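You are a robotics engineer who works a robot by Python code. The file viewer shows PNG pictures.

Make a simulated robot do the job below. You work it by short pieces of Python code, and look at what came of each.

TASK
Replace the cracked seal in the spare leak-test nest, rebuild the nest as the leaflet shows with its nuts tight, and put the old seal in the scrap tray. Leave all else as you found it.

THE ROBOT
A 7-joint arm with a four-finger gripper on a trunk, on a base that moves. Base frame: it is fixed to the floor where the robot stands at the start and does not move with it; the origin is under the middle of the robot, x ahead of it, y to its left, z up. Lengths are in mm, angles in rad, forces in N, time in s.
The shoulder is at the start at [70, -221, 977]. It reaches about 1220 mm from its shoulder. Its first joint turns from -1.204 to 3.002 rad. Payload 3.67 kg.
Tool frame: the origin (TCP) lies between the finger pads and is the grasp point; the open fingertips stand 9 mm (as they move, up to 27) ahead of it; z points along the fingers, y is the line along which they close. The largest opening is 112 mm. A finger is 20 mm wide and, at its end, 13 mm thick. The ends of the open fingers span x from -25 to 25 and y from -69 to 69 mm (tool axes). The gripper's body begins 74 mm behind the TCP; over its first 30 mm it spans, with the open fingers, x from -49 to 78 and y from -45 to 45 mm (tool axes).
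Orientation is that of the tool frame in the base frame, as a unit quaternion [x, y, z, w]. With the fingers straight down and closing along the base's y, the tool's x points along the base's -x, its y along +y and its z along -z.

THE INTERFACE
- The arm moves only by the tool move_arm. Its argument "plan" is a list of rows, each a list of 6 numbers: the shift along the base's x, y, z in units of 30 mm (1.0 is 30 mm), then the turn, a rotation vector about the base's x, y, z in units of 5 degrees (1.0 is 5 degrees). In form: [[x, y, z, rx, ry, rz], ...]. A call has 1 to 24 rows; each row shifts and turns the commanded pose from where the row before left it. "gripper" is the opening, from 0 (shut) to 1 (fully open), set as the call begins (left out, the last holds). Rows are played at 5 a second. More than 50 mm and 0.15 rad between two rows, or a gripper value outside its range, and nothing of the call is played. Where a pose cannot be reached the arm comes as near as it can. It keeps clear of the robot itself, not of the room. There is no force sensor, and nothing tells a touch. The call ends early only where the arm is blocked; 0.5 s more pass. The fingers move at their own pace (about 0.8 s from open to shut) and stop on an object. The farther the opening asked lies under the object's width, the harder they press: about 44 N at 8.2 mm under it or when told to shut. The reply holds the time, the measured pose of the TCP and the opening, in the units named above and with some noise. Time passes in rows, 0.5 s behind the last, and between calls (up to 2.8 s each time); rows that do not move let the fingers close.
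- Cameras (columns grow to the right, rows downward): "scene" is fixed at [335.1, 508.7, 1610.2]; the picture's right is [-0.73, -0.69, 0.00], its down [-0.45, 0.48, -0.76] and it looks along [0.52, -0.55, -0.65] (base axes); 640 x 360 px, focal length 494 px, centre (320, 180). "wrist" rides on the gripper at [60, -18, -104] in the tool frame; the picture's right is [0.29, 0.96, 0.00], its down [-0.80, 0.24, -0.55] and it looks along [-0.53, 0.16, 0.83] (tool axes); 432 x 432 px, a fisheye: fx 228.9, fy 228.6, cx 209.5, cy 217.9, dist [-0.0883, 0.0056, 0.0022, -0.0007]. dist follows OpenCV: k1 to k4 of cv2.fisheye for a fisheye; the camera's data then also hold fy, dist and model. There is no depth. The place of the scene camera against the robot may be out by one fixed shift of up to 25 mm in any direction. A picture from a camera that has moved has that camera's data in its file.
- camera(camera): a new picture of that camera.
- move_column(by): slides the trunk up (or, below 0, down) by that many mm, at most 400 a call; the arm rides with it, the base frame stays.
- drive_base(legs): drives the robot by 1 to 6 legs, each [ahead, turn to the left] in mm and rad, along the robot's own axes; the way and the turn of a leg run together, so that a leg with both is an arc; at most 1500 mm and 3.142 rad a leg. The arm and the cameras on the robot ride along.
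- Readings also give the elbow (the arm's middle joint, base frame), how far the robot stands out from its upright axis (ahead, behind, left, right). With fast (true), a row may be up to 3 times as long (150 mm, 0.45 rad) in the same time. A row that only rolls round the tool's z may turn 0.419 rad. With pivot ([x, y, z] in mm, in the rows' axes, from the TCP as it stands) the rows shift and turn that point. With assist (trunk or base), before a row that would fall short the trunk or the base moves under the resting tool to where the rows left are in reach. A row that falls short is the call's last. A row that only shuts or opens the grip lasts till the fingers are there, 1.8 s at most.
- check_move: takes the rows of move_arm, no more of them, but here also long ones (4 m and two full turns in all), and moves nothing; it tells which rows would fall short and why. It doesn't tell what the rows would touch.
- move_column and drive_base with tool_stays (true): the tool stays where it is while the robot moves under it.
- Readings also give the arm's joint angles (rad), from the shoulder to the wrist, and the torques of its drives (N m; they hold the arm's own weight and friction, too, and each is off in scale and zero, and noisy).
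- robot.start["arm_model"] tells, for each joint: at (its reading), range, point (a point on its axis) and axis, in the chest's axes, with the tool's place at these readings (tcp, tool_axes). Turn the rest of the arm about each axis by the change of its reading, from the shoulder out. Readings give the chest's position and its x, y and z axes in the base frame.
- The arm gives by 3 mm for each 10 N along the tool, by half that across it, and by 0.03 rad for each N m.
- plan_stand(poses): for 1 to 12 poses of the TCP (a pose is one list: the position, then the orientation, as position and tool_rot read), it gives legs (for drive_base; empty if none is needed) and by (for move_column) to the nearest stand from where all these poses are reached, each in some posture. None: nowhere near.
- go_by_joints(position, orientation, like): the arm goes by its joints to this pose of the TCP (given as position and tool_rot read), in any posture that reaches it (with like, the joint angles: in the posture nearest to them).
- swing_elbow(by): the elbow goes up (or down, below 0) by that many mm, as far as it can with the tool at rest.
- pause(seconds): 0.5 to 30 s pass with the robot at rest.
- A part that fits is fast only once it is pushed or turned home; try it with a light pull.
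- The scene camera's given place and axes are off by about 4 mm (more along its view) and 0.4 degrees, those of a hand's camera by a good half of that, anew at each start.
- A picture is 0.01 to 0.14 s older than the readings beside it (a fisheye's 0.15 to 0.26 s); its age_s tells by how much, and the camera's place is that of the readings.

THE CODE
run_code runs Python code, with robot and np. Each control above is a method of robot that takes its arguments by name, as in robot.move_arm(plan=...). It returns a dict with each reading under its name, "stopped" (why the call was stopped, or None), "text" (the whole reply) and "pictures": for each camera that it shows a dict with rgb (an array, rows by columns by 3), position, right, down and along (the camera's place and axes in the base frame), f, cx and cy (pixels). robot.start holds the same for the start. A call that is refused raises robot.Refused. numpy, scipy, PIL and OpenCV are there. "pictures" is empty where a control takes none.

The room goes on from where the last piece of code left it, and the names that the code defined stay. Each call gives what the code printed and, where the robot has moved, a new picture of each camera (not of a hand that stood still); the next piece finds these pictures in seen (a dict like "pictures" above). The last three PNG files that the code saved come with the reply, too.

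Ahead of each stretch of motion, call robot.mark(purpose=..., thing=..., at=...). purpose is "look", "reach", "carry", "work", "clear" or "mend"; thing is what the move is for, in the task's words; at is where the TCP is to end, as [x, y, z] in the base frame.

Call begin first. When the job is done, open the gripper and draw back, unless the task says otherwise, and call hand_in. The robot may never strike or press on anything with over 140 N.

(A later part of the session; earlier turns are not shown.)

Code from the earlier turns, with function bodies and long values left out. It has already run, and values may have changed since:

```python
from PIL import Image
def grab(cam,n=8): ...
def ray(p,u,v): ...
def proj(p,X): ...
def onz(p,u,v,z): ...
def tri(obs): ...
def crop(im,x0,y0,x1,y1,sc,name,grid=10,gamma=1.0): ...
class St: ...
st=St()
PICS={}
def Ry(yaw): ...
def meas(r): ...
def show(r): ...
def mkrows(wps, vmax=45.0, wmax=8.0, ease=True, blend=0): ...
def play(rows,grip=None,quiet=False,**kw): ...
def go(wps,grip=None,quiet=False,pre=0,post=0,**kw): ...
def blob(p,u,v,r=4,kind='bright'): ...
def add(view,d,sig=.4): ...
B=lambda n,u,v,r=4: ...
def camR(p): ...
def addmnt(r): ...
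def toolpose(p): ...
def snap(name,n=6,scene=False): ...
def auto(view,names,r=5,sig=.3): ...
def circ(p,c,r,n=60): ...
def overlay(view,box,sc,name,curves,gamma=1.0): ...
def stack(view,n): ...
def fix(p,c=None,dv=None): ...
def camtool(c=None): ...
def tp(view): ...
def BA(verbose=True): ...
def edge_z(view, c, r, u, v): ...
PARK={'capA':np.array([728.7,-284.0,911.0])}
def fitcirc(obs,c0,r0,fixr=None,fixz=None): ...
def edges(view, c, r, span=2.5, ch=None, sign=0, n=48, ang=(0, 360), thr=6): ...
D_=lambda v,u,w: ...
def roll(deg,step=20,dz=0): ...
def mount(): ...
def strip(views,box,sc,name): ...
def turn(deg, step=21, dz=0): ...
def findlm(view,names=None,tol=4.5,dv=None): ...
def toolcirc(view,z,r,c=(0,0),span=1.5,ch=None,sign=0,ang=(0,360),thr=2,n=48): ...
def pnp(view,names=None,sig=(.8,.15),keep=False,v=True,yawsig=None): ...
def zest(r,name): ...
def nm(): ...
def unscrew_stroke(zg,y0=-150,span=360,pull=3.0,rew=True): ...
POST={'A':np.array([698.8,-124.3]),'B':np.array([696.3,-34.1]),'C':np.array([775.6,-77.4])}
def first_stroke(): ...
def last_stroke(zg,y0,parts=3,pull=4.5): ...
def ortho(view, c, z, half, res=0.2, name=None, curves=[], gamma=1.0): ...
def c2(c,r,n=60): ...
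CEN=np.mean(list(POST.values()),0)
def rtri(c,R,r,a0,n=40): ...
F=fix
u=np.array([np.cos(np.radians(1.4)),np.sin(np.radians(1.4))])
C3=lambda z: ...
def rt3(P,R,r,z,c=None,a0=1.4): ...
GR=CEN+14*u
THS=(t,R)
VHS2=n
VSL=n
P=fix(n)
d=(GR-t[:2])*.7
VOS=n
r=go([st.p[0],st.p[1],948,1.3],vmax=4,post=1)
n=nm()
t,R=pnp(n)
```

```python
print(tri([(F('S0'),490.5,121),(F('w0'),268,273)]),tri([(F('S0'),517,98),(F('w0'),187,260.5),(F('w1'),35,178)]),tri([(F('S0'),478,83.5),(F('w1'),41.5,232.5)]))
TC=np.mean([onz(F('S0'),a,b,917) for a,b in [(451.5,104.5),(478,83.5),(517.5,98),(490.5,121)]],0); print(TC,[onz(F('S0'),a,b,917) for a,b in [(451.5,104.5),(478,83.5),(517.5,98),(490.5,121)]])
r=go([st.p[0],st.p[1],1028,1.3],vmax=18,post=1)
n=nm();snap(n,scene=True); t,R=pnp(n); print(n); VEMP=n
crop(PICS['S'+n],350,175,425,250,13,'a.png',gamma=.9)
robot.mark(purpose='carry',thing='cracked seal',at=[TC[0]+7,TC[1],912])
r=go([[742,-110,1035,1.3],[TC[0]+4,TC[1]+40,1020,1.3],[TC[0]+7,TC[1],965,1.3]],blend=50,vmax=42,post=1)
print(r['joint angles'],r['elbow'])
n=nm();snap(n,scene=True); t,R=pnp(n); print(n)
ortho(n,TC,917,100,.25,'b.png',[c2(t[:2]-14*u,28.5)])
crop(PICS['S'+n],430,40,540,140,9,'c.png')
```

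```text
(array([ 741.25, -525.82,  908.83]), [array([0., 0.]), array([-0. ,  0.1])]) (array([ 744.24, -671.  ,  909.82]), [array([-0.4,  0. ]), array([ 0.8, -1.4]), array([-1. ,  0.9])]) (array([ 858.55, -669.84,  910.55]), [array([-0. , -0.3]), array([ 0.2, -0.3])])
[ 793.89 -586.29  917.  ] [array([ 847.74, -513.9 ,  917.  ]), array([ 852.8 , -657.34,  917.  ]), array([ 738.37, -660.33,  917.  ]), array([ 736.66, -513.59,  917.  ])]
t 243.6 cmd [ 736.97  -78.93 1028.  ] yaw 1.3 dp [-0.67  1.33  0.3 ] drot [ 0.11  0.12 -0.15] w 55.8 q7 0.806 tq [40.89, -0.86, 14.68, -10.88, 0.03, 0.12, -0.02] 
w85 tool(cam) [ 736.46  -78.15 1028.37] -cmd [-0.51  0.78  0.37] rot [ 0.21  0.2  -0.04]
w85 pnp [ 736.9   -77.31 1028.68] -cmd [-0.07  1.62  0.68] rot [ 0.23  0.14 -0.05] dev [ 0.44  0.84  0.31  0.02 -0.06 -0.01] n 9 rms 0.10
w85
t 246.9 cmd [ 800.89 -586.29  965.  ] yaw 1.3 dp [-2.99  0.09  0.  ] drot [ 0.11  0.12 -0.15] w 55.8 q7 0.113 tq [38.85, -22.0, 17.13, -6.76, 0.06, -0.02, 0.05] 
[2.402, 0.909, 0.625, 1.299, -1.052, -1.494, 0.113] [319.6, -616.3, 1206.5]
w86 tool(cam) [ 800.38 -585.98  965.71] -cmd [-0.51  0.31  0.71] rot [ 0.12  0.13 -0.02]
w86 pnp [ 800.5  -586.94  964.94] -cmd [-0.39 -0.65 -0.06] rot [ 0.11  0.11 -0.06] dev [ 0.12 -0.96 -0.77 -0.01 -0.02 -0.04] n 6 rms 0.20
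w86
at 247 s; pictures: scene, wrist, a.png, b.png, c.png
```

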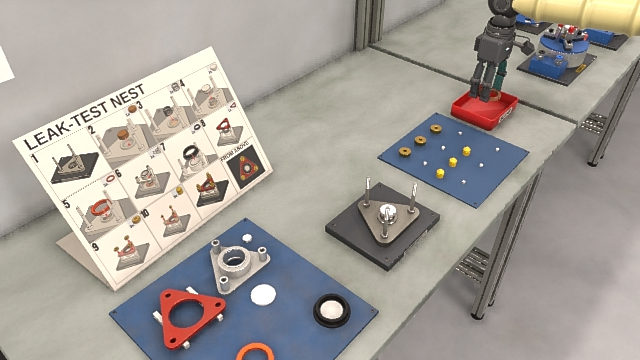

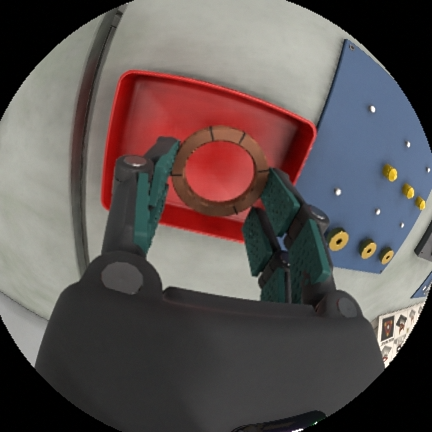

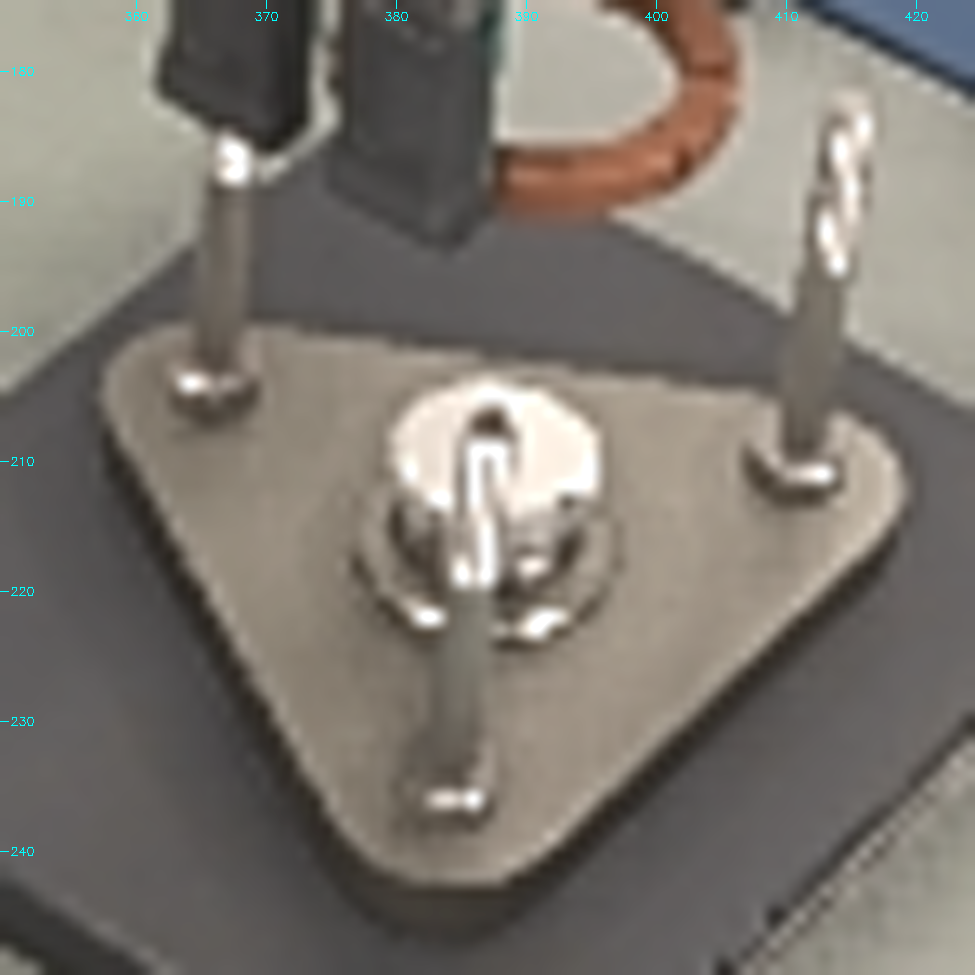

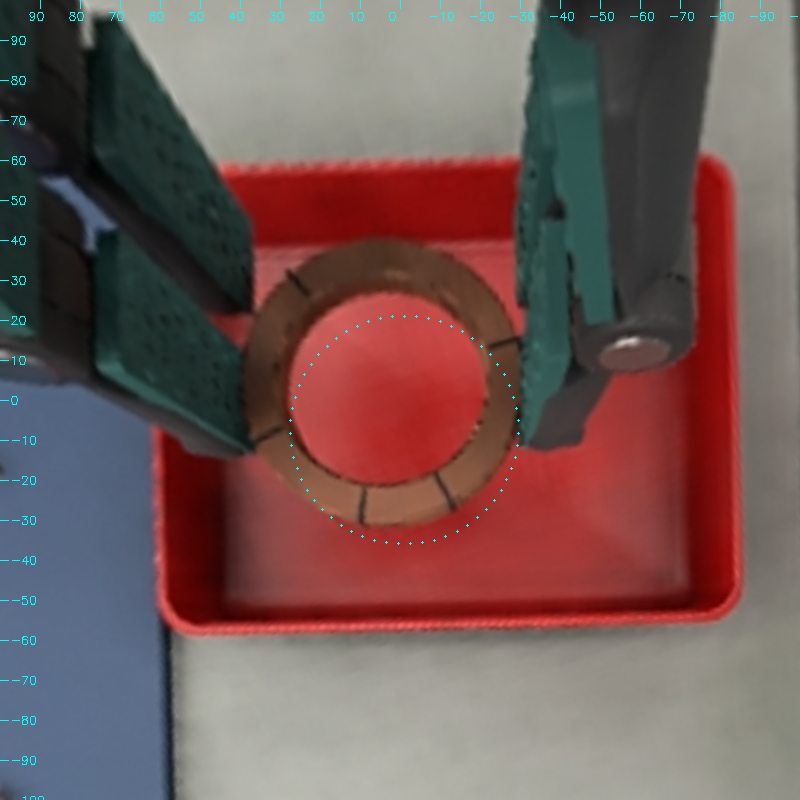

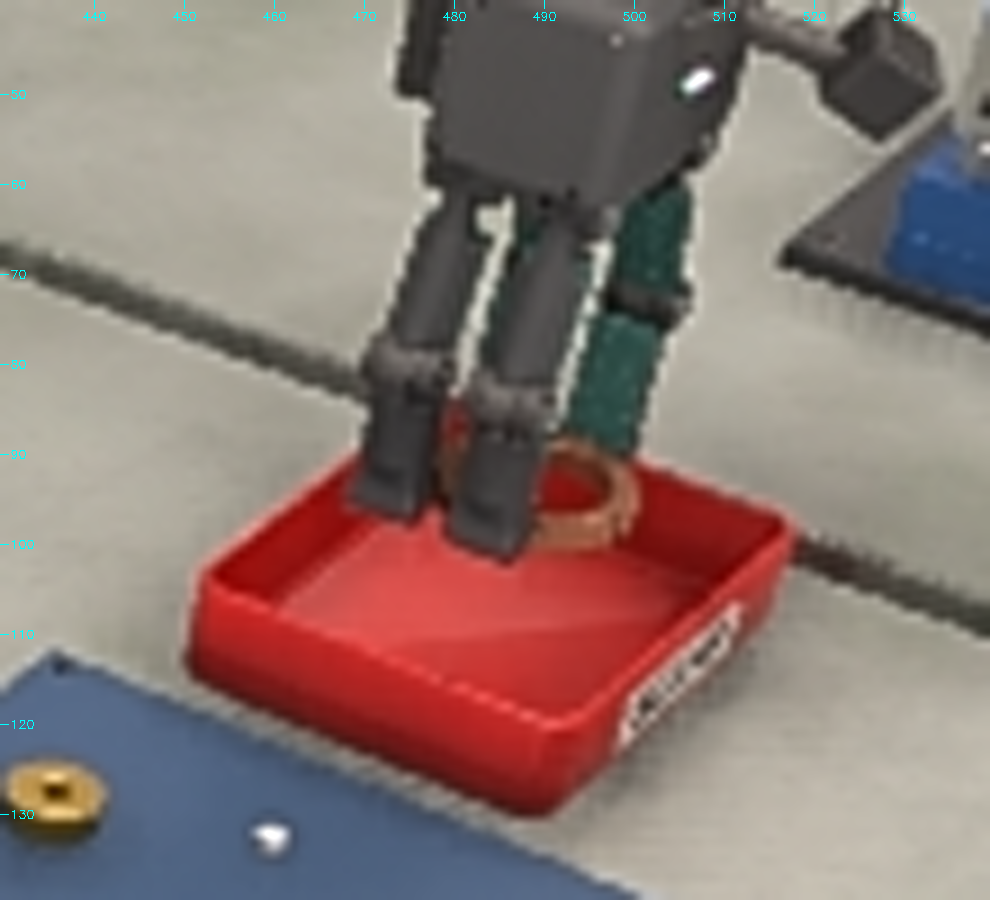

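```python
r=go([[806,-598,940,1.3],[806,-598,915,1.3]],vmax=18,quiet=True)
r=go([806,-598,908,1.3],vmax=4,post=1)
n=nm();snap(n,3)
robot.mark(purpose='clear',thing='cracked seal',at=[806,-598,965])
r=go([806,-598,965,1.3],grip=72,pre=1,vmax=25)
n=nm();snap(n,scene=True); crop(PICS['S'+n],430,40,540,140,8,'a.png')
# new seal, from the pictures taken on the way
c0=np.array([691.5,295,892.])
for v in ['w70','w71','w72','w78','w79']: pnp(v,v=False)
ob=[(v,edges(v,c0,28.5,3,ch=(0,1,0),sign=-1,thr=5)) for v in ['w70','w71','w72','w78']]
for o in ob: print(o[0],len(o[1]),fitcirc([o],c0,28.5,fixz=892))
Image.fromarray(np.concatenate([ortho(v,c0,892,40,.2,None,[c2(c0,28.5),c2(c0,20.7)]) for v in ['w72','w78','w65']],1)).save('b.png')
```

```text
t 248.9 cmd [ 806. -598.  908.] yaw 1.3 dp [-0.8  2.   2.2] drot [ 0.11  0.   -0.15] w 55.8 q7 0.105 tq [37.44, -19.53, 16.23, -6.02, 0.52, -0.08, -0.02] 
w87 tool(cam) [ 805.3  -596.29  910.29] -cmd [-0.7   1.71  2.29] rot [ 0.03  0.01 -0.06]
t 250.6 cmd [ 806. -598.  965.] yaw 1.3 dp [-1.7  0.1  1.7] drot [ 0.11  0.   -0.15] w 72.0 q7 0.084 tq [38.71, -22.0, 16.86, -7.07, 0.19, -0.09, -0.03] 
w88 tool(cam) [ 805.97 -597.66  966.66] -cmd [-0.03  0.34  1.66] rot [ 0.18 -0.    0.1 ]
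w70 48 (array([691.15, 295.4 , 892.  ,  29.15]), np.float64(0.3895773551150799))
w71 37 (array([691.33, 296.81, 892.  ,  29.23]), np.float64(0.36582631850669))
w72 38 (array([692.1 , 296.53, 892.  ,  29.24]), np.float64(0.6439923850438392))
w78 48 (array([692.  , 294.13, 892.  ,  28.97]), np.float64(0.3275762002999172))
at 251 s; pictures: scene, wrist, a.png, b.png
```

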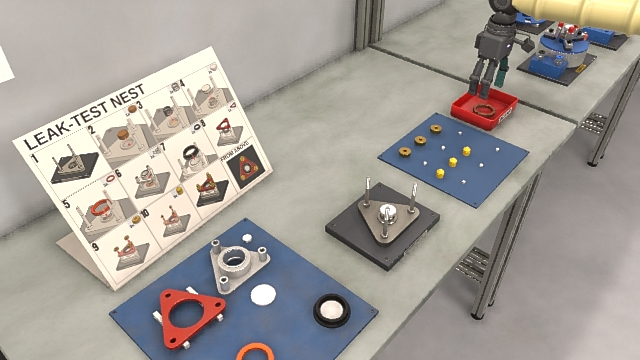

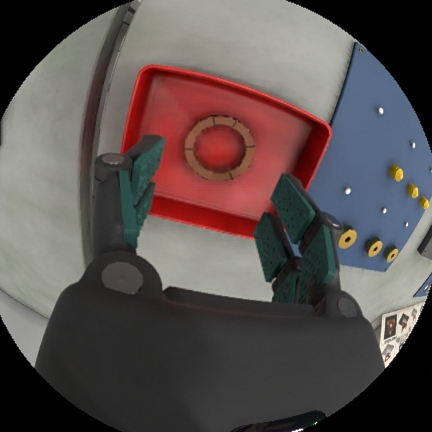

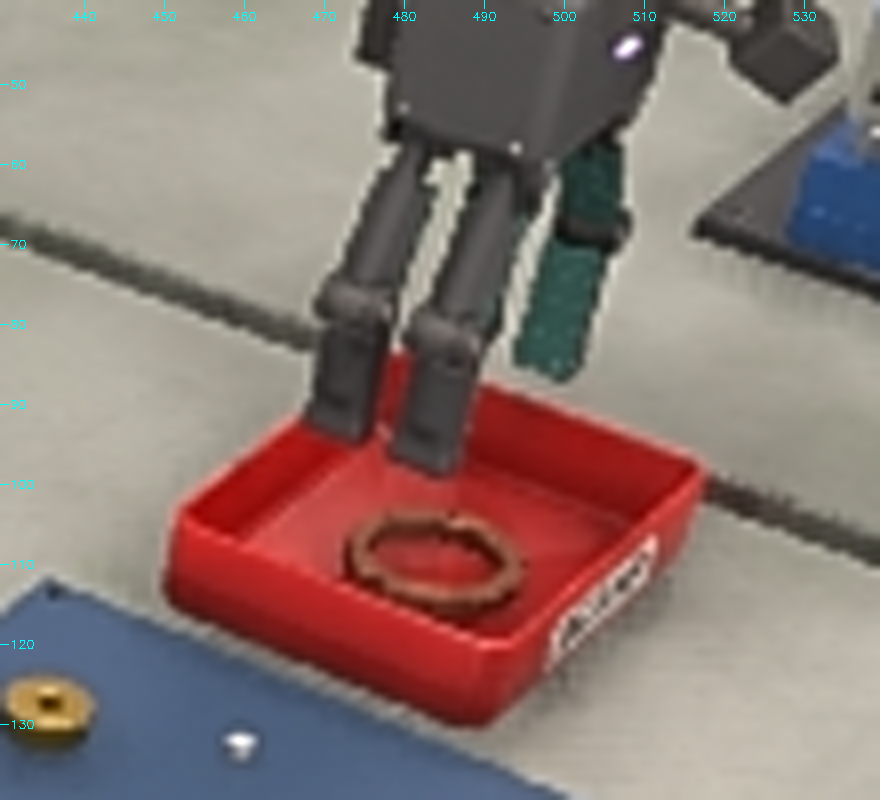

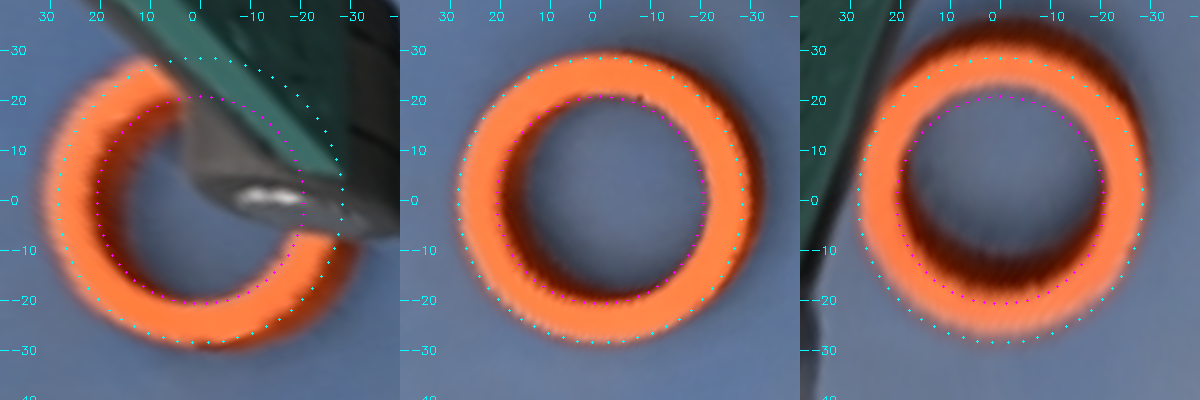

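```python
NS=np.array([691.8,295.2]); tg=NS+14*u
robot.mark(purpose='reach',thing='new seal',at=[*tg,911])
r=go([[800,-560,1030,1.3],[715,200,1035,1.3],[tg[0]-.5,tg[1]-1.2,985,1.3],[tg[0]-.5,tg[1]-1.2,935,1.3]],blend=55,vmax=48,post=2) if False else None
wp=[[800,-560,1030,1.3],[715,200,1035,1.3],[tg[0]-.5,tg[1]-1.2,985,1.3],[tg[0]-.5,tg[1]-1.2,935,1.3]]
rows=mkrows(wp,blend=55,vmax=47); print(len(rows),max(np.linalg.norm(a[:3])*30 for a in rows))
r=play(rows+[[0]*6]*max(0,min(2,24-len(rows))))
print(r['joint angles'],r['elbow'])
n=nm();snap(n,scene=True); t,R=pnp(n); print(n)
x,e=fitcirc([(n,edges(n,[*NS,892],28.7,4,ch=(0,1,0),sign=-1,thr=5))],[*NS,892],28.7,fixz=892); print(x,e)
ortho(n,NS,892,45,.12,'a.png',[c2(x,x[3]),c2(x,20.7)])
```

```text
22 46.705322813339464
t 255.5 cmd [705.3  294.34 935.  ] yaw 1.3 dp [-2.3   1.66  1.9 ] drot [-0.12  0.11 -0.15] w 72.0 q7 1.07 tq [44.53, 19.06, 12.04, -11.44, 0.12, 0.1, -0.01] 
[2.272, -0.168, 0.986, 1.311, -0.658, -1.234, 1.07] [472.2, -104.9, 1288.2]
w89 tool(cam) [704.28 294.85 937.2 ] -cmd [-1.02  0.51  2.2 ] rot [-0.07  0.08 -0.05]
no landmarks
w89
[691.86 294.94 892.    28.98] 0.5869588287657687
at 256 s; pictures: scene, wrist, a.png
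```

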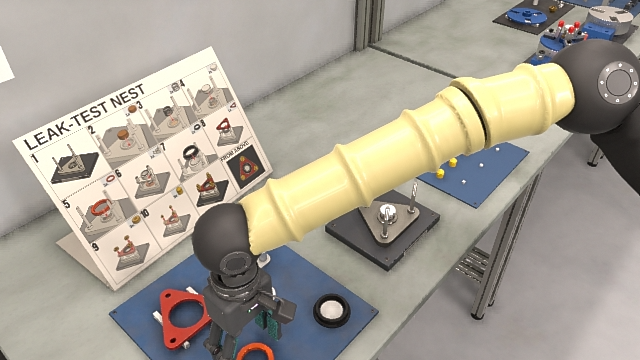

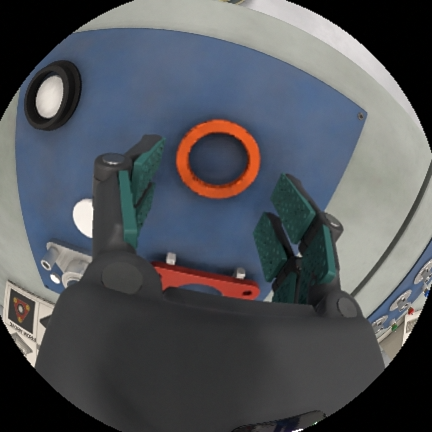

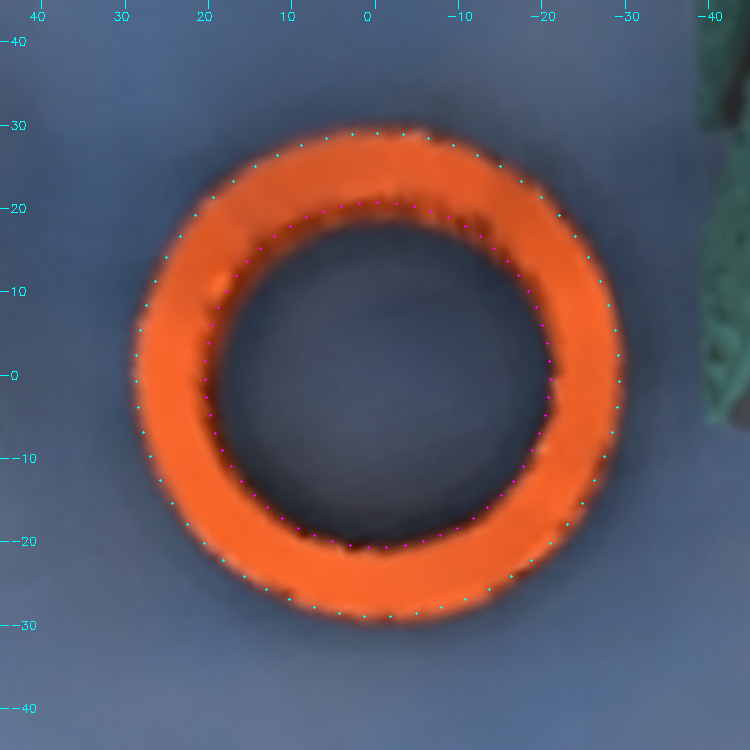

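```python
r=go([[706.8,294.4,920,1.3],[706.8,294.4,910.2,1.3]],vmax=9)
r=play([[0]*6]*3,grip=50)
n=nm();snap(n); print(n); VNS=n
assert 52<r['grip_width']<59
robot.mark(purpose='carry',thing='new seal',at=[737.5,-78.3,935.5])
r=go([[706.8,294.4,935,1.3]],vmax=12,quiet=True)
r=go([[708,270,1025,1.3],[734,-45,1035,1.3],[737,-79.3,1020,1.3]],blend=45,vmax=40,post=2)
n=nm();snap(n,scene=True); t,R=pnp(n); print(n)
def incirc(v,z,r,c,ch,sign,span=2.5,thr=4,**k):
    x,m=toolcirc(v,z,r,c,span,ch,sign,thr=thr,**k); return x,m
print('old in hand',incirc(VOS,18.9,20.8,(14,0),(1,0,-1),1),incirc('w84',18.9,20.8,(14,0),(1,0,-1),1),incirc(VOS,18.9,28.5,(14,0),(1,-1,0),-1))
print('new in hand',incirc(n,18.9,20.8,(14,0),(0,1,-.0),1),incirc(n,18.9,28.5,(14,0),(1,-1,0),-1))
strip([VOS,VNS,n],(165,115,275,225),4.5,'a.png')
```

```text
t 256.8 cmd [706.8 294.4 910.2] yaw 1.3 dp [-1.6 -0.1  0.6] drot [ 0.    0.   -0.15] w 72.0 q7 1.072 tq [43.75, 17.86, 11.65, -11.77, 0.06, -0.02, -0.01] 
t 257.7 cmd [706.8 294.4 910.2] yaw 1.3 dp [-1.4 -0.3  0.6] drot [-0.    0.11 -0.04] w 56.2 q7 1.072 tq [44.36, 17.86, 11.4, -11.26, 0.05, 0.11, 0.06] 
w90 tool(cam) [706.75 295.27 912.76] -cmd [-0.05  0.87  2.56] rot [0.12 0.08 0.03]
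w90
t 261.9 cmd [ 737.   -79.3 1020. ] yaw 1.3 dp [-3.   1.6  0.5] drot [-0.    0.11 -0.04] w 56.2 q7 0.812 tq [41.44, -0.8, 15.18, -11.35, 0.14, 0.12, 0.02] 
w91 tool(cam) [ 735.81  -77.69 1019.96] -cmd [-1.19  1.61 -0.04] rot [0.01 0.04 0.07]
w91 pnp [ 735.01  -75.8  1020.11] -cmd [-1.99  3.5   0.11] rot [0.1  0.05 0.03] dev [-0.8   1.89  0.15  0.08  0.01 -0.04] n 9 rms 0.12
w91
old in hand (array([13.15,  0.08, 20.97]), 44) (array([13.54,  0.14, 20.78]), 48) (array([13.17, -0.06, 28.71]), 46)
new in hand (array([15.77, -0.26, 21.32]), 42) (array([15.54, -0.07, 28.82]), 47)
at 262 s; pictures: scene, wrist, a.png
```

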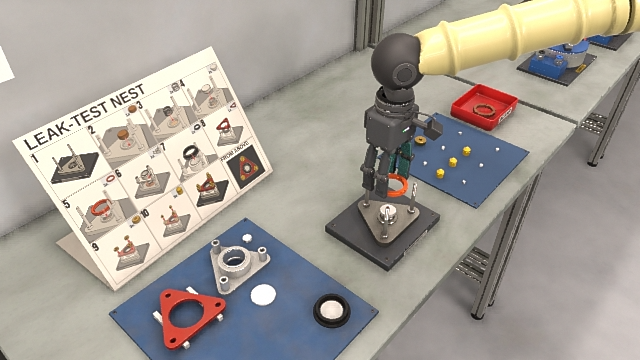

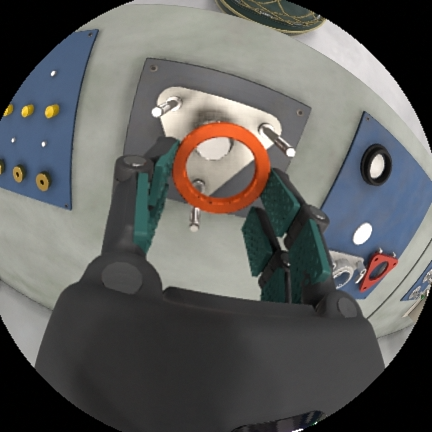

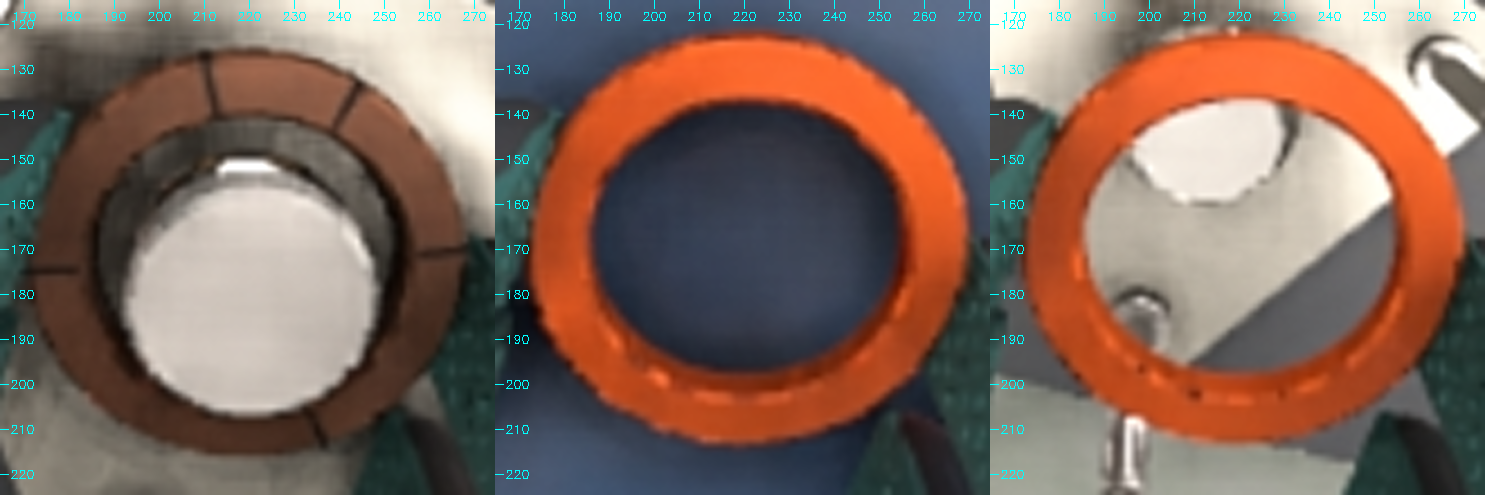

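```python
TG=np.array([739.8,-78.0])
r=go([[740.3,-79.3,1000,1.3],[740.3,-79.3,962,1.3]],vmax=18,post=2)
n=nm();snap(n); t,R=pnp(n); print(n,TG-t[:2])
P=fix(n); c=t+R.apply([15.6,-.15,18.9])
overlay(n,(150,105,290,235),8,'a.png',[circ(P,C3(931),14.8),circ(P,C3(913),19.7),circ(P,c,21.2)]+[circ(P,[*POST[k],984.4],3.3,20) for k in 'ABC'])
```

```text
t 263.3 cmd [740.3 -79.3 962. ] yaw 1.3 dp [-0.6  0.1  2.1] drot [ 0.11  0.12 -0.04] w 56.2 q7 0.833 tq [43.13, -0.69, 14.82, -9.99, 0.13, -0.15, 0.03] 
w92 tool(cam) [741.11 -78.3  964.7 ] -cmd [0.81 1.   2.7 ] rot [0.04 0.1  0.  ]
w92 pnp [741.01 -78.22 963.49] -cmd [0.71 1.08 1.49] rot [ 0.18  0.14 -0.01] dev [-0.1   0.08 -1.22  0.14  0.04 -0.01] n 4 rms 0.13
w92 [-1.21  0.22]
at 263 s; pictures: scene, wrist, a.png
```

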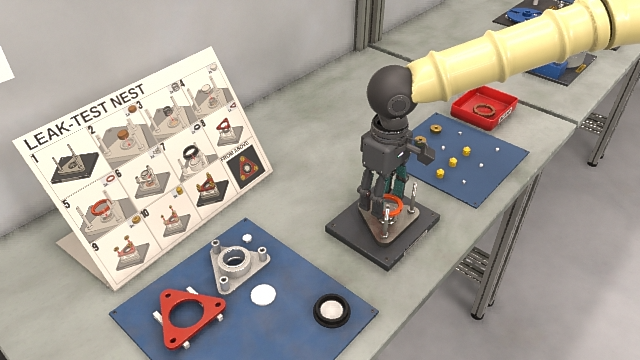

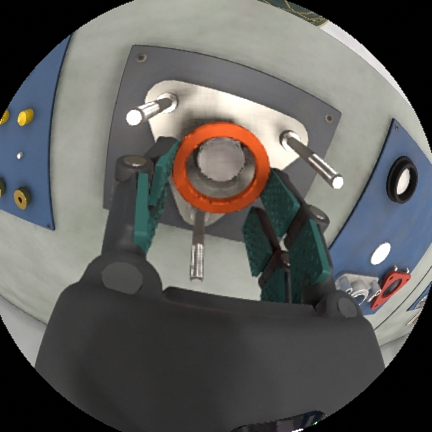

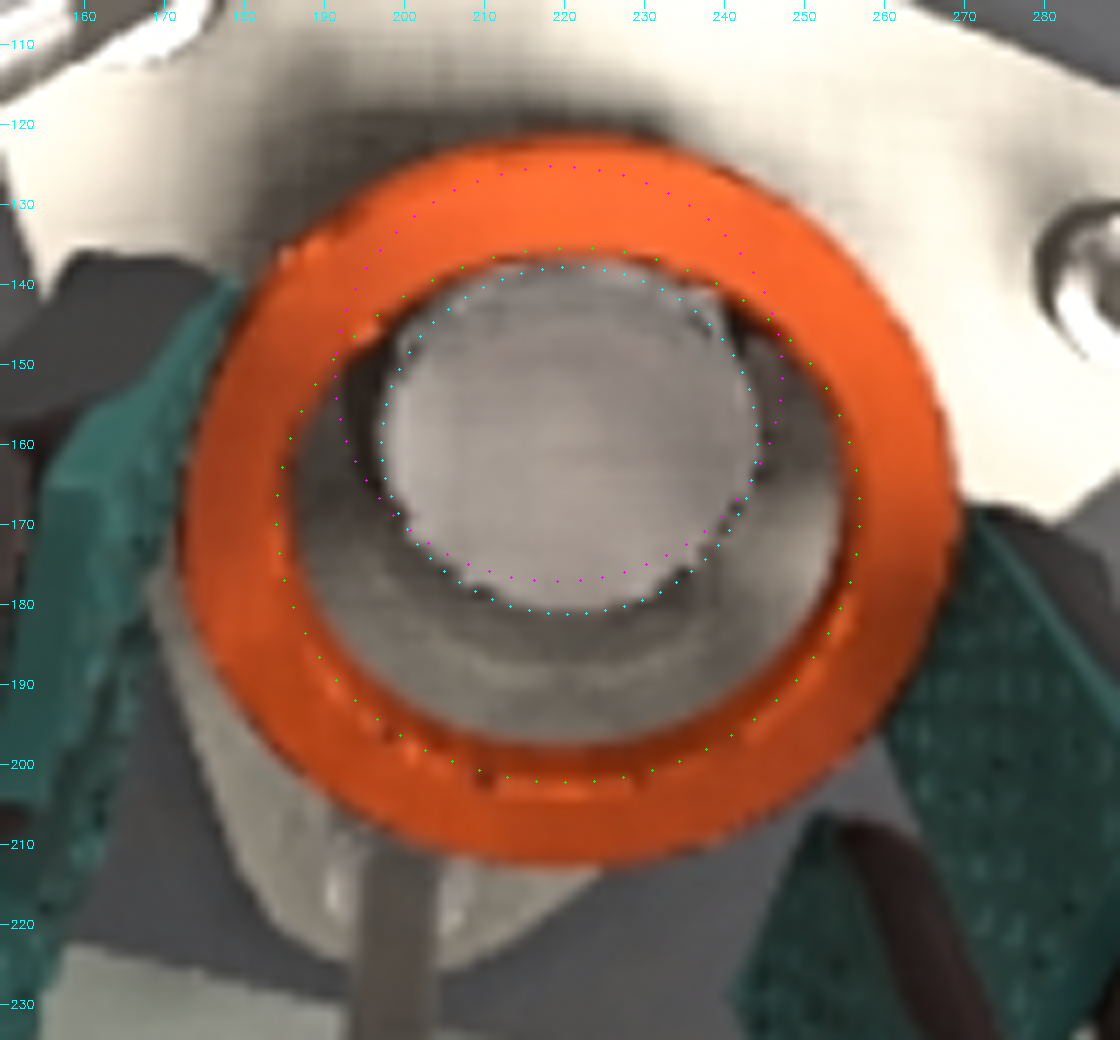

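```python
r=go([[739.0,-79.1,955,1.3],[739.0,-79.1,941,1.3]],vmax=7,post=1)
n=nm();snap(n,3); t,R=pnp(n); print(n,TG-t[:2])
d=np.clip((TG-t[:2])*.7,-1,1)
robot.mark(purpose='work',thing='new seal',at=[*TG,935.5])
r=go([[st.p[0]+d[0],st.p[1]+d[1],938,1.3],[st.p[0]+d[0],st.p[1]+d[1],931.5,1.3]],vmax=3,post=1)
n=nm();snap(n,scene=True); t,R=pnp(n); print(n,TG-t[:2])
print('new in hand',incirc(n,18.9,28.5,(14,0),(1,-1,0),-1))
strip([VOS,n],(140,95,300,245),4.5,'a.png'); crop(PICS['S'+n],350,175,425,250,13,'b.png',gamma=.9)
```

```text
t 264.6 cmd [739.  -79.1 941. ] yaw 1.3 dp [-1.   0.3 -0.2] drot [-0.    0.11 -0.04] w 56.2 q7 0.841 tq [42.82, 0.02, 15.22, -9.55, 0.08, 0.06, 0.1] 
w93 tool(cam) [739.64 -77.84 941.07] -cmd [0.64 1.26 0.07] rot [ 0.02  0.03 -0.01]
w93 pnp [739.76 -78.28 942.25] -cmd [0.76 0.82 1.25] rot [0.08 0.07 0.03] dev [ 0.12 -0.44  1.18  0.06  0.04  0.03] n 4 rms 0.30
w93 [0.04 0.28]
t 265.9 cmd [739.03 -78.9  931.5 ] yaw 1.3 dp [-0.73  1.1   4.5 ] drot [ 0.11  0.   -0.04] w 56.2 q7 0.848 tq [35.25, -2.36, 13.36, -5.91, 0.98, 0.17, -0.03] 
w94 tool(cam) [740.95 -79.5  935.96] -cmd [ 1.92 -0.59  4.46] rot [ 0.14 -0.02 -0.07]
w94 pnp [740.12 -79.1  935.57] -cmd [ 1.09 -0.2   4.07] rot [0.2  0.04 0.01] dev [-0.83  0.39 -0.39  0.06  0.05  0.08] n 2 rms 0.08
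w94 [-0.32  1.1 ]
new in hand (array([15.44, -0.09, 28.83]), 48)
at 266 s; pictures: scene, wrist, a.png, b.png
```

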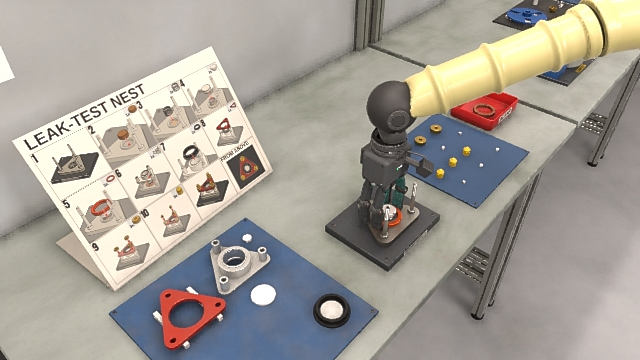

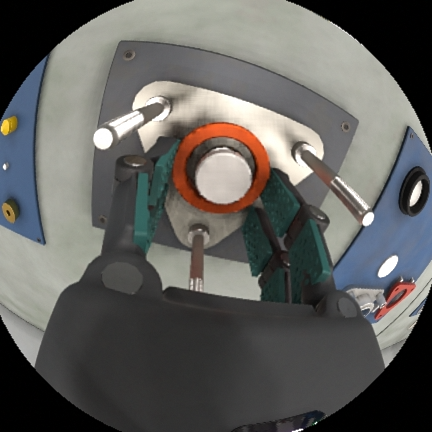

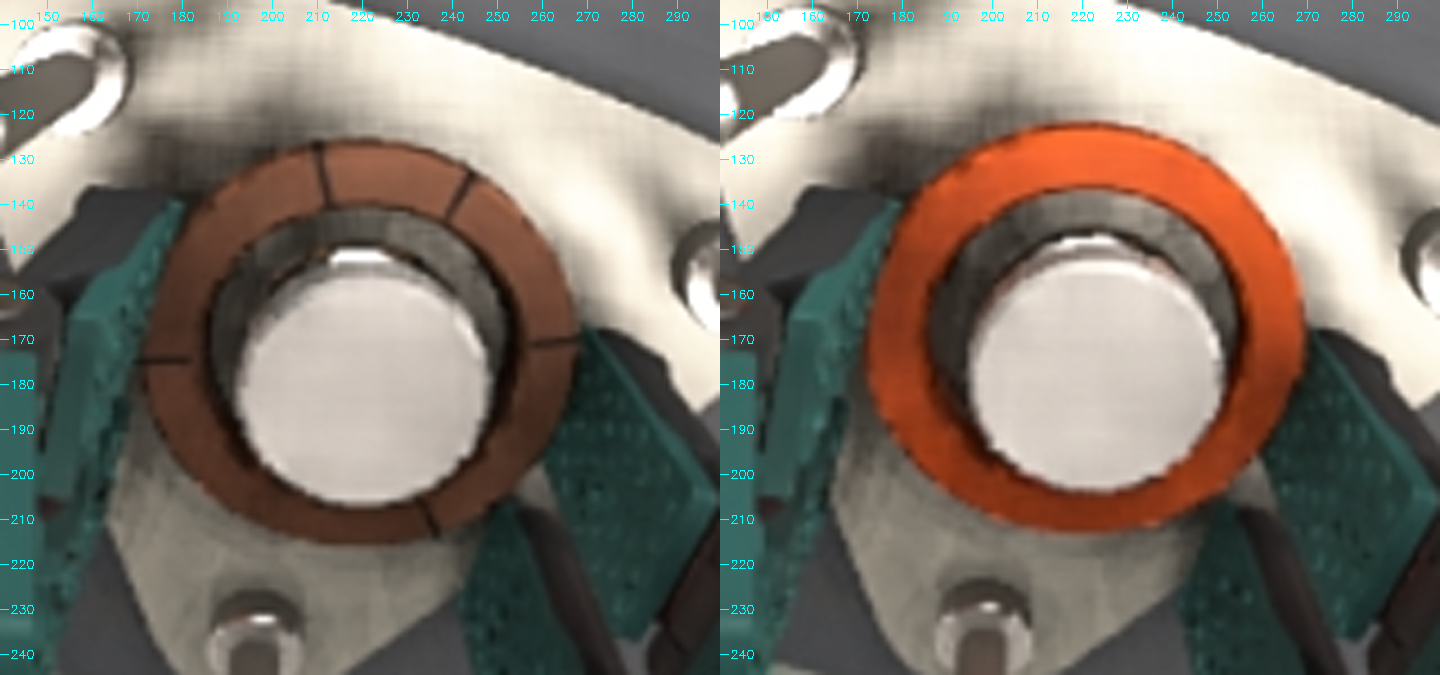

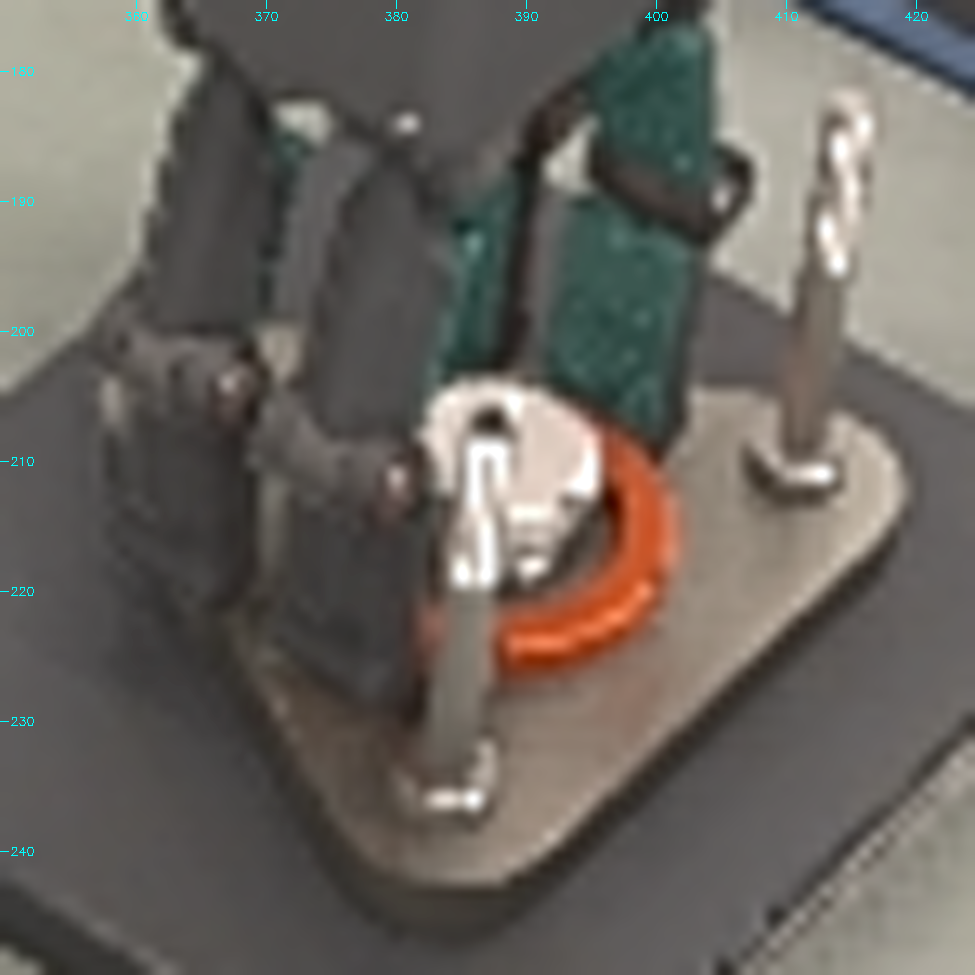

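```python
robot.mark(purpose='clear',thing='new seal',at=[739,-78.3,1020])
r=play([[0,0,2.5/30,0,0,0],[0]*6]+mkrows([[st.p[0],st.p[1],st.p[2]+84,1.3]],vmax=24)+[[0]*6],grip=72)
n=nm();snap(n,scene=True); t,R=pnp(n); print(n); VNS2=n
for v in [VSL,n]:
    print(v,fitcirc([(v,edges(v,C3(916.5),28.6,2.5,ch=(1,0,-1),sign=-1,thr=8))],C3(916.5),28.6,fixz=916.5))
    vv='S'+v; print(vv,fitcirc([(vv,edges(vv,C3(916.5),28.6,4,ch=(1,0,-1),sign=-1,thr=8,ang=(60,270)))],C3(916.5),28.6,fixz=916.5,fixr=28.9))
strip(['S'+VSL,'S'+n],(362,190,412,235),13,'a.png')
Image.fromarray(np.concatenate([ortho(v,CEN,916.5,36,.12,None,[c2(CEN,28.6),c2(CEN,20.7)]) for v in [VSL,n]],1)).save('b.png')
```

```text
t 267.7 cmd [ 739.03  -78.9  1018.  ] yaw 1.3 dp [-1.93 -0.1  -1.2 ] drot [ 0.11  0.   -0.04] w 72.4 q7 0.808 tq [40.61, -0.67, 14.79, -10.34, 0.13, 0.1, 0.1] 
w95 tool(cam) [ 738.99  -78.29 1018.23] -cmd [-0.03  0.61  0.23] rot [ 0.19 -0.06  0.04]
w95 pnp [ 738.9   -79.32 1014.73] -cmd [-0.13 -0.42 -3.27] rot [0.22 0.02 0.07] dev [-0.1  -1.03 -3.5   0.03  0.08  0.03] n 9 rms 0.15
w95
w81 (array([723.46, -78.65, 916.5 ,  28.65]), np.float64(0.43270634022488214))
Sw81 (array([722.42, -76.46, 916.5 ,  28.6 ]), np.float64(0.36828498255891934))
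w95 (array([724.46, -78.55, 916.5 ,  28.76]), np.float64(0.25301253093301806))
Sw95 (array([722.57, -75.89, 916.5 ,  28.6 ]), np.float64(0.5308746443584381))
at 268 s; pictures: scene, wrist, a.png, b.png
```

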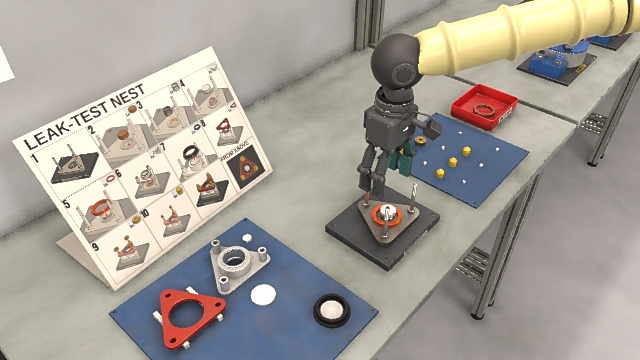

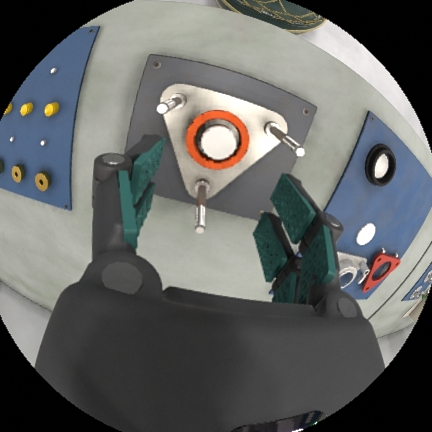

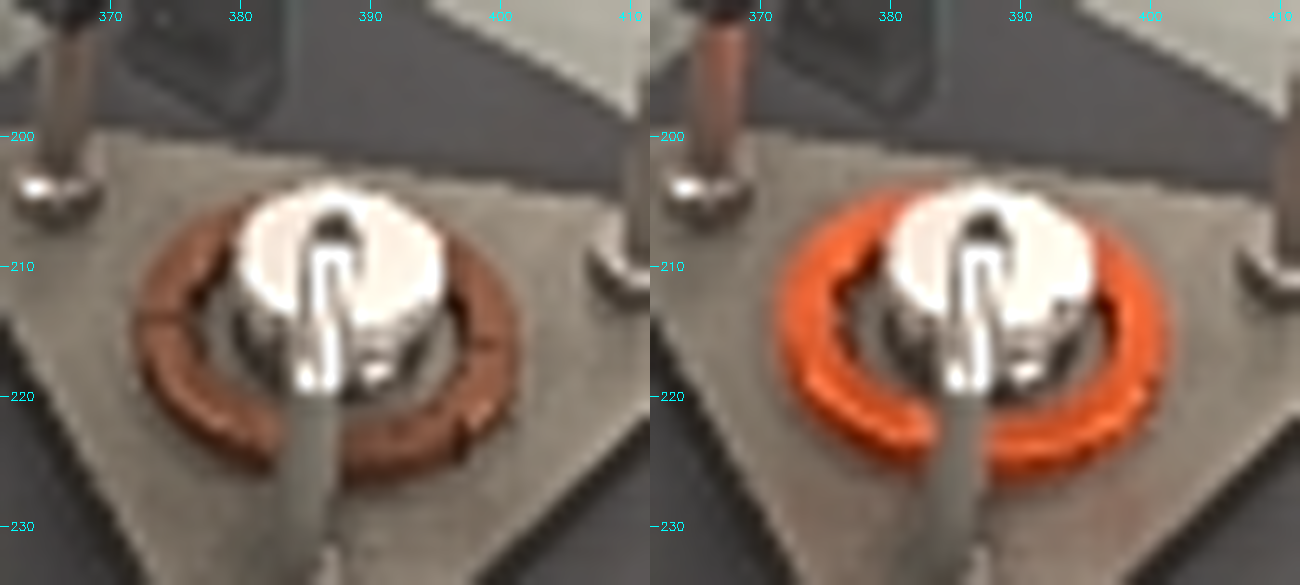

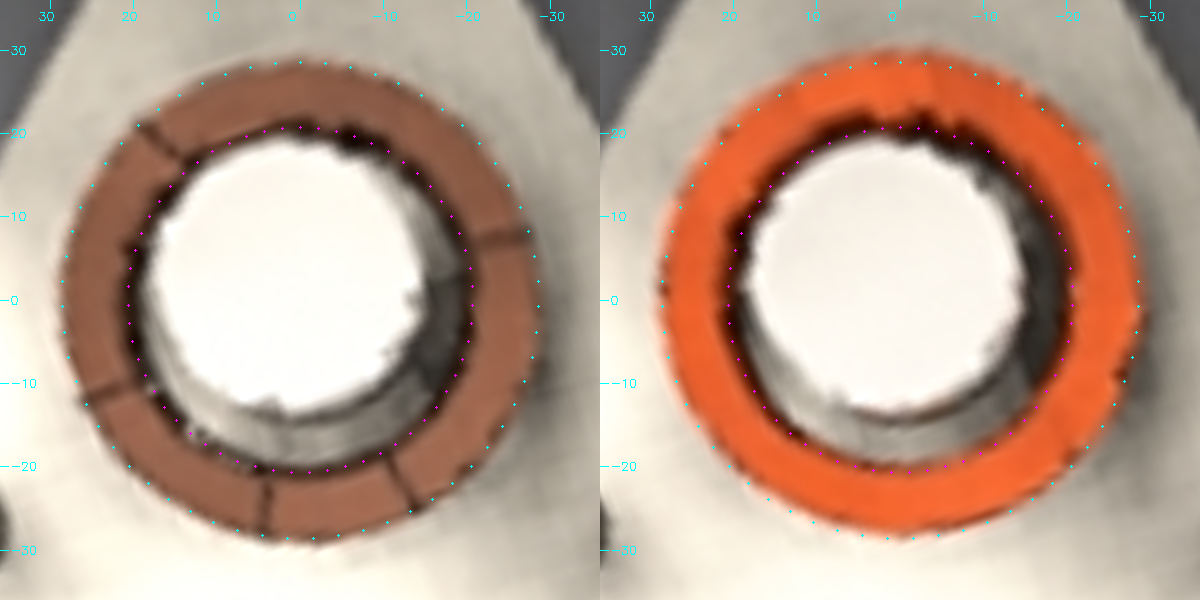

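```python
SL0={}
def sleeves(v,z=3.3,guess=None,span=2.5):
    out={}
    for k in 'ABC':
        g=guess[k] if guess else THS[1].inv().apply(np.r_[POST[k],949.5]-THS[0])[:2]
        x,m=toolcirc(v,z,4.9,g,span,None,1,thr=8); x,m=toolcirc(v,z,x[2],x[:2],1.2,None,1,thr=8); out[k]=x
    return out
def rigid(A,B):
    A=np.array(A);B=np.array(B);a=A-A.mean(0);b=B-B.mean(0)
    th=np.arctan2((a[:,0]*b[:,1]-a[:,1]*b[:,0]).sum(),(a*b).sum()); return B.mean(0)-A.mean(0),np.degrees(th),np.linalg.norm(b)/np.linalg.norm(a)
SL0=sleeves(VHS2); print(SL0,{k:THS[1].inv().apply(np.r_[POST[k],949.5]-THS[0]) for k in 'ABC'}); print(sleeves('w79'))
robot.mark(purpose='reach',thing='housing',at=[872,198,921])
r=go([[745,-60,1030,1.3],[860,175,1025,1.3],[872,196.5,965,1.3]],blend=45,vmax=42,post=2,grip=74)
n=nm();snap(n); t,R=pnp(n); print(n)
def sleeves_world(v,c,z,a0=1.4):
    out={}
    for k,a in zip('CBA',(0,120,240)):
        g=np.array(c[:2])+52.07*np.array([np.cos(np.radians(a+a0)),np.sin(np.radians(a+a0))])
        x,e=fitcirc([(v,edges(v,[*g,z],4.9,3,sign=1,thr=8))],[*g,z],4.9,fixz=z); x,e=fitcirc([(v,edges(v,[*x[:2],z],x[3],1.2,sign=1,thr=8))],[*x[:2],z],4.9,fixz=z); out[k]=x
    return out
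sw=sleeves_world(n,[857.6,197.6],918); print(sw)
cw=np.mean([sw[k][:2] for k in 'ABC'],0); print(cw,rigid([POST[k] for k in 'ABC'],[sw[k][:2] for k in 'ABC']))
ortho(n,cw,918,75,.16,'a.png',[c2(sw[k],sw[k][3],20) for k in 'ABC'])
```

```text
{'A': array([ 40.49, -44.69,   4.69]), 'B': array([40.83, 44.81,  4.62]), 'C': array([-36.99,   0.31,   4.63])} {'A': array([ 40.24, -45.29,   3.16]), 'B': array([40.74, 44.94,  3.5 ]), 'C': array([-37.58,  -0.1 ,   3.25])}
{'A': array([ 40.45, -44.68,   4.75]), 'B': array([40.83, 44.77,  4.65]), 'C': array([-37.11,   0.29,   4.66])}
t 270.2 cmd [872.  196.5 965. ] yaw 1.3 dp [ 0.5  2.5 -0.5] drot [ 0.23  0.23 -0.04] w 74.4 q7 0.77 tq [53.34, 13.51, 11.21, -11.63, 0.09, 0.08, -0.04] 
w96 tool(cam) [872.2  198.73 964.17] -cmd [ 0.2   2.23 -0.83] rot [0.26 0.21 0.04]
w96 pnp [871.95 198.98 964.25] -cmd [-0.05  2.48 -0.75] rot [0.27 0.23 0.03] dev [-0.25  0.25  0.09  0.01  0.02 -0.01] n 1 rms 0.03
w96
{'C': array([908.59, 198.99, 918.  ,   4.58]), 'B': array([830.13, 241.77, 918.  ,   4.56]), 'A': array([832.51, 152.43, 918.  ,   4.63])}
[857.08 197.73] (array([133.51, 276.33]), np.float64(0.007173660267970249), np.float64(0.9901762375494295))
at 270 s; pictures: scene, wrist, a.png
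```

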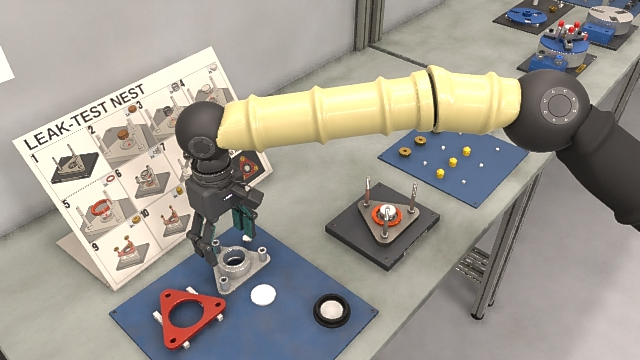

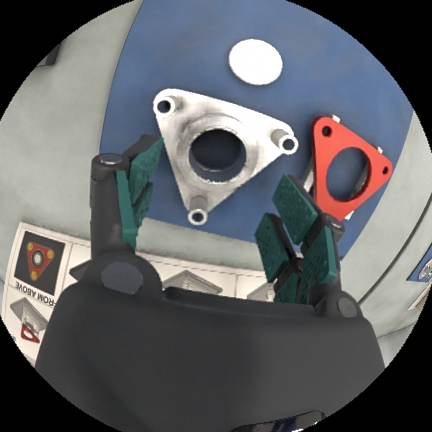

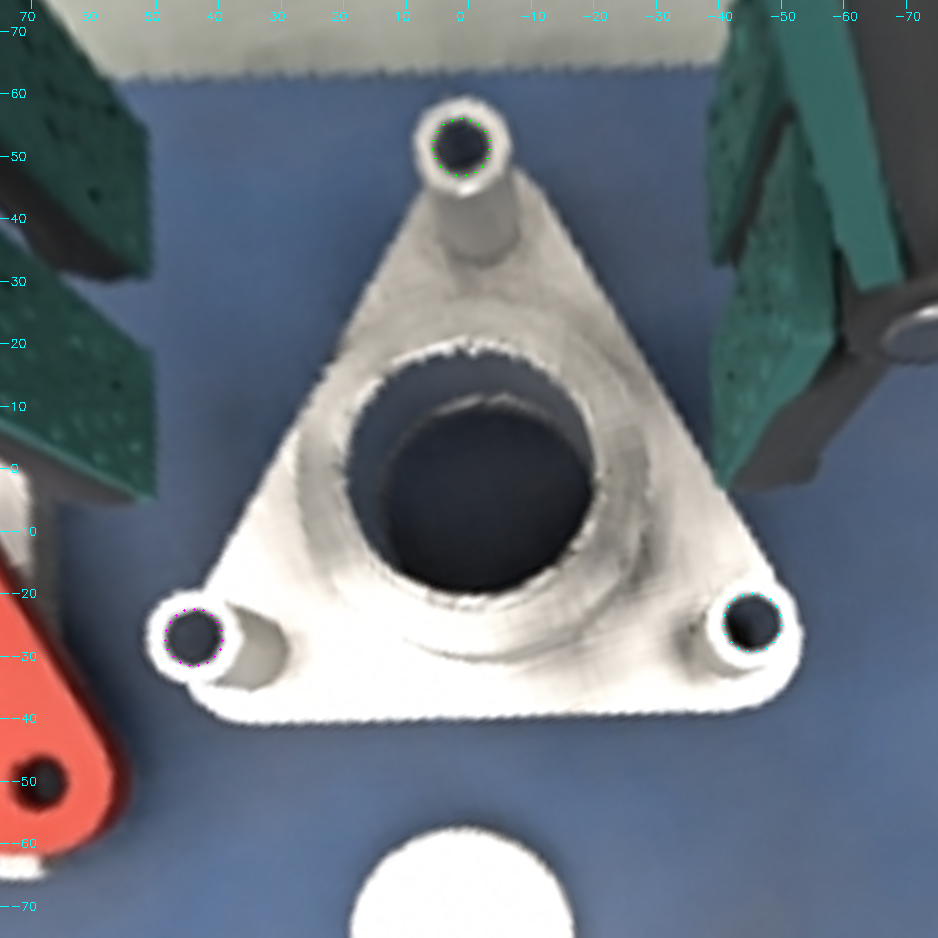

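```python
r=go([[872,196.0,945,1.3],[872,196.0,920.8,1.3]],vmax=14)
r=play([[0]*6]*3,grip=47)
n=nm();snap(n,3); assert 55<r['grip_width']<61
robot.mark(purpose='carry',thing='housing',at=[738,-78.1,953])
r=go([[872,196,950,1.3]],vmax=14,quiet=True)
r=go([[862,175,1040,1.3],[745,-60,1045,1.3],[737.5,-79.7,1029,1.3]],blend=45,vmax=36,post=3)
n=nm();snap(n,scene=True); t,R=pnp(n); print(n)
SL=sleeves(n); print(SL); print(rigid([SL0[k][:2] for k in 'ABC'],[SL[k][:2] for k in 'ABC']))
strip([VHS2,n],(125,80,335,270),3.4,'a.png')
```

```text
t 271.6 cmd [872.  196.  920.8] yaw 1.3 dp [-0.7  1.8 -0.8] drot [ 0.23  0.23 -0.04] w 74.4 q7 0.784 tq [53.6, 12.64, 11.7, -10.88, 0.12, 0.1, 0.01] 
t 272.5 cmd [872.  196.  920.8] yaw 1.3 dp [-0.6  1.1  1.2] drot [-0.23 -0.23 -0.04] w 58.2 q7 0.787 tq [52.26, 11.89, 10.38, -11.35, 0.05, 0.19, -0.01] 
w97 tool(cam) [872.61 197.92 922.7 ] -cmd [0.61 1.92 1.9 ] rot [-0.12 -0.13  0.11]
t 276.9 cmd [ 737.5  -79.7 1029. ] yaw 1.3 dp [-1.7  0.8 -0.1] drot [ 0.11  0.12 -0.04] w 58.2 q7 0.805 tq [42.06, 0.08, 15.41, -11.89, 0.21, -0.11, -0.05] 
w98 tool(cam) [ 737.07  -77.99 1029.1 ] -cmd [-0.43  1.71  0.1 ] rot [-0.06  0.17  0.09]
w98 pnp [ 737.48  -78.06 1028.89] -cmd [-0.02  1.64 -0.11] rot [-0.01  0.11 -0.01] dev [ 0.42 -0.07 -0.21  0.05 -0.06 -0.1 ] n 9 rms 0.07
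w98
{'A': array([ 39.22, -44.53,   4.63]), 'B': array([39.46, 44.43,  4.6 ]), 'C': array([-37.32,   0.05,   4.52])}
(array([-0.99, -0.16]), np.float64(0.08831010788189528), np.float64(0.990558729795657))
at 277 s; pictures: scene, wrist, a.png
```

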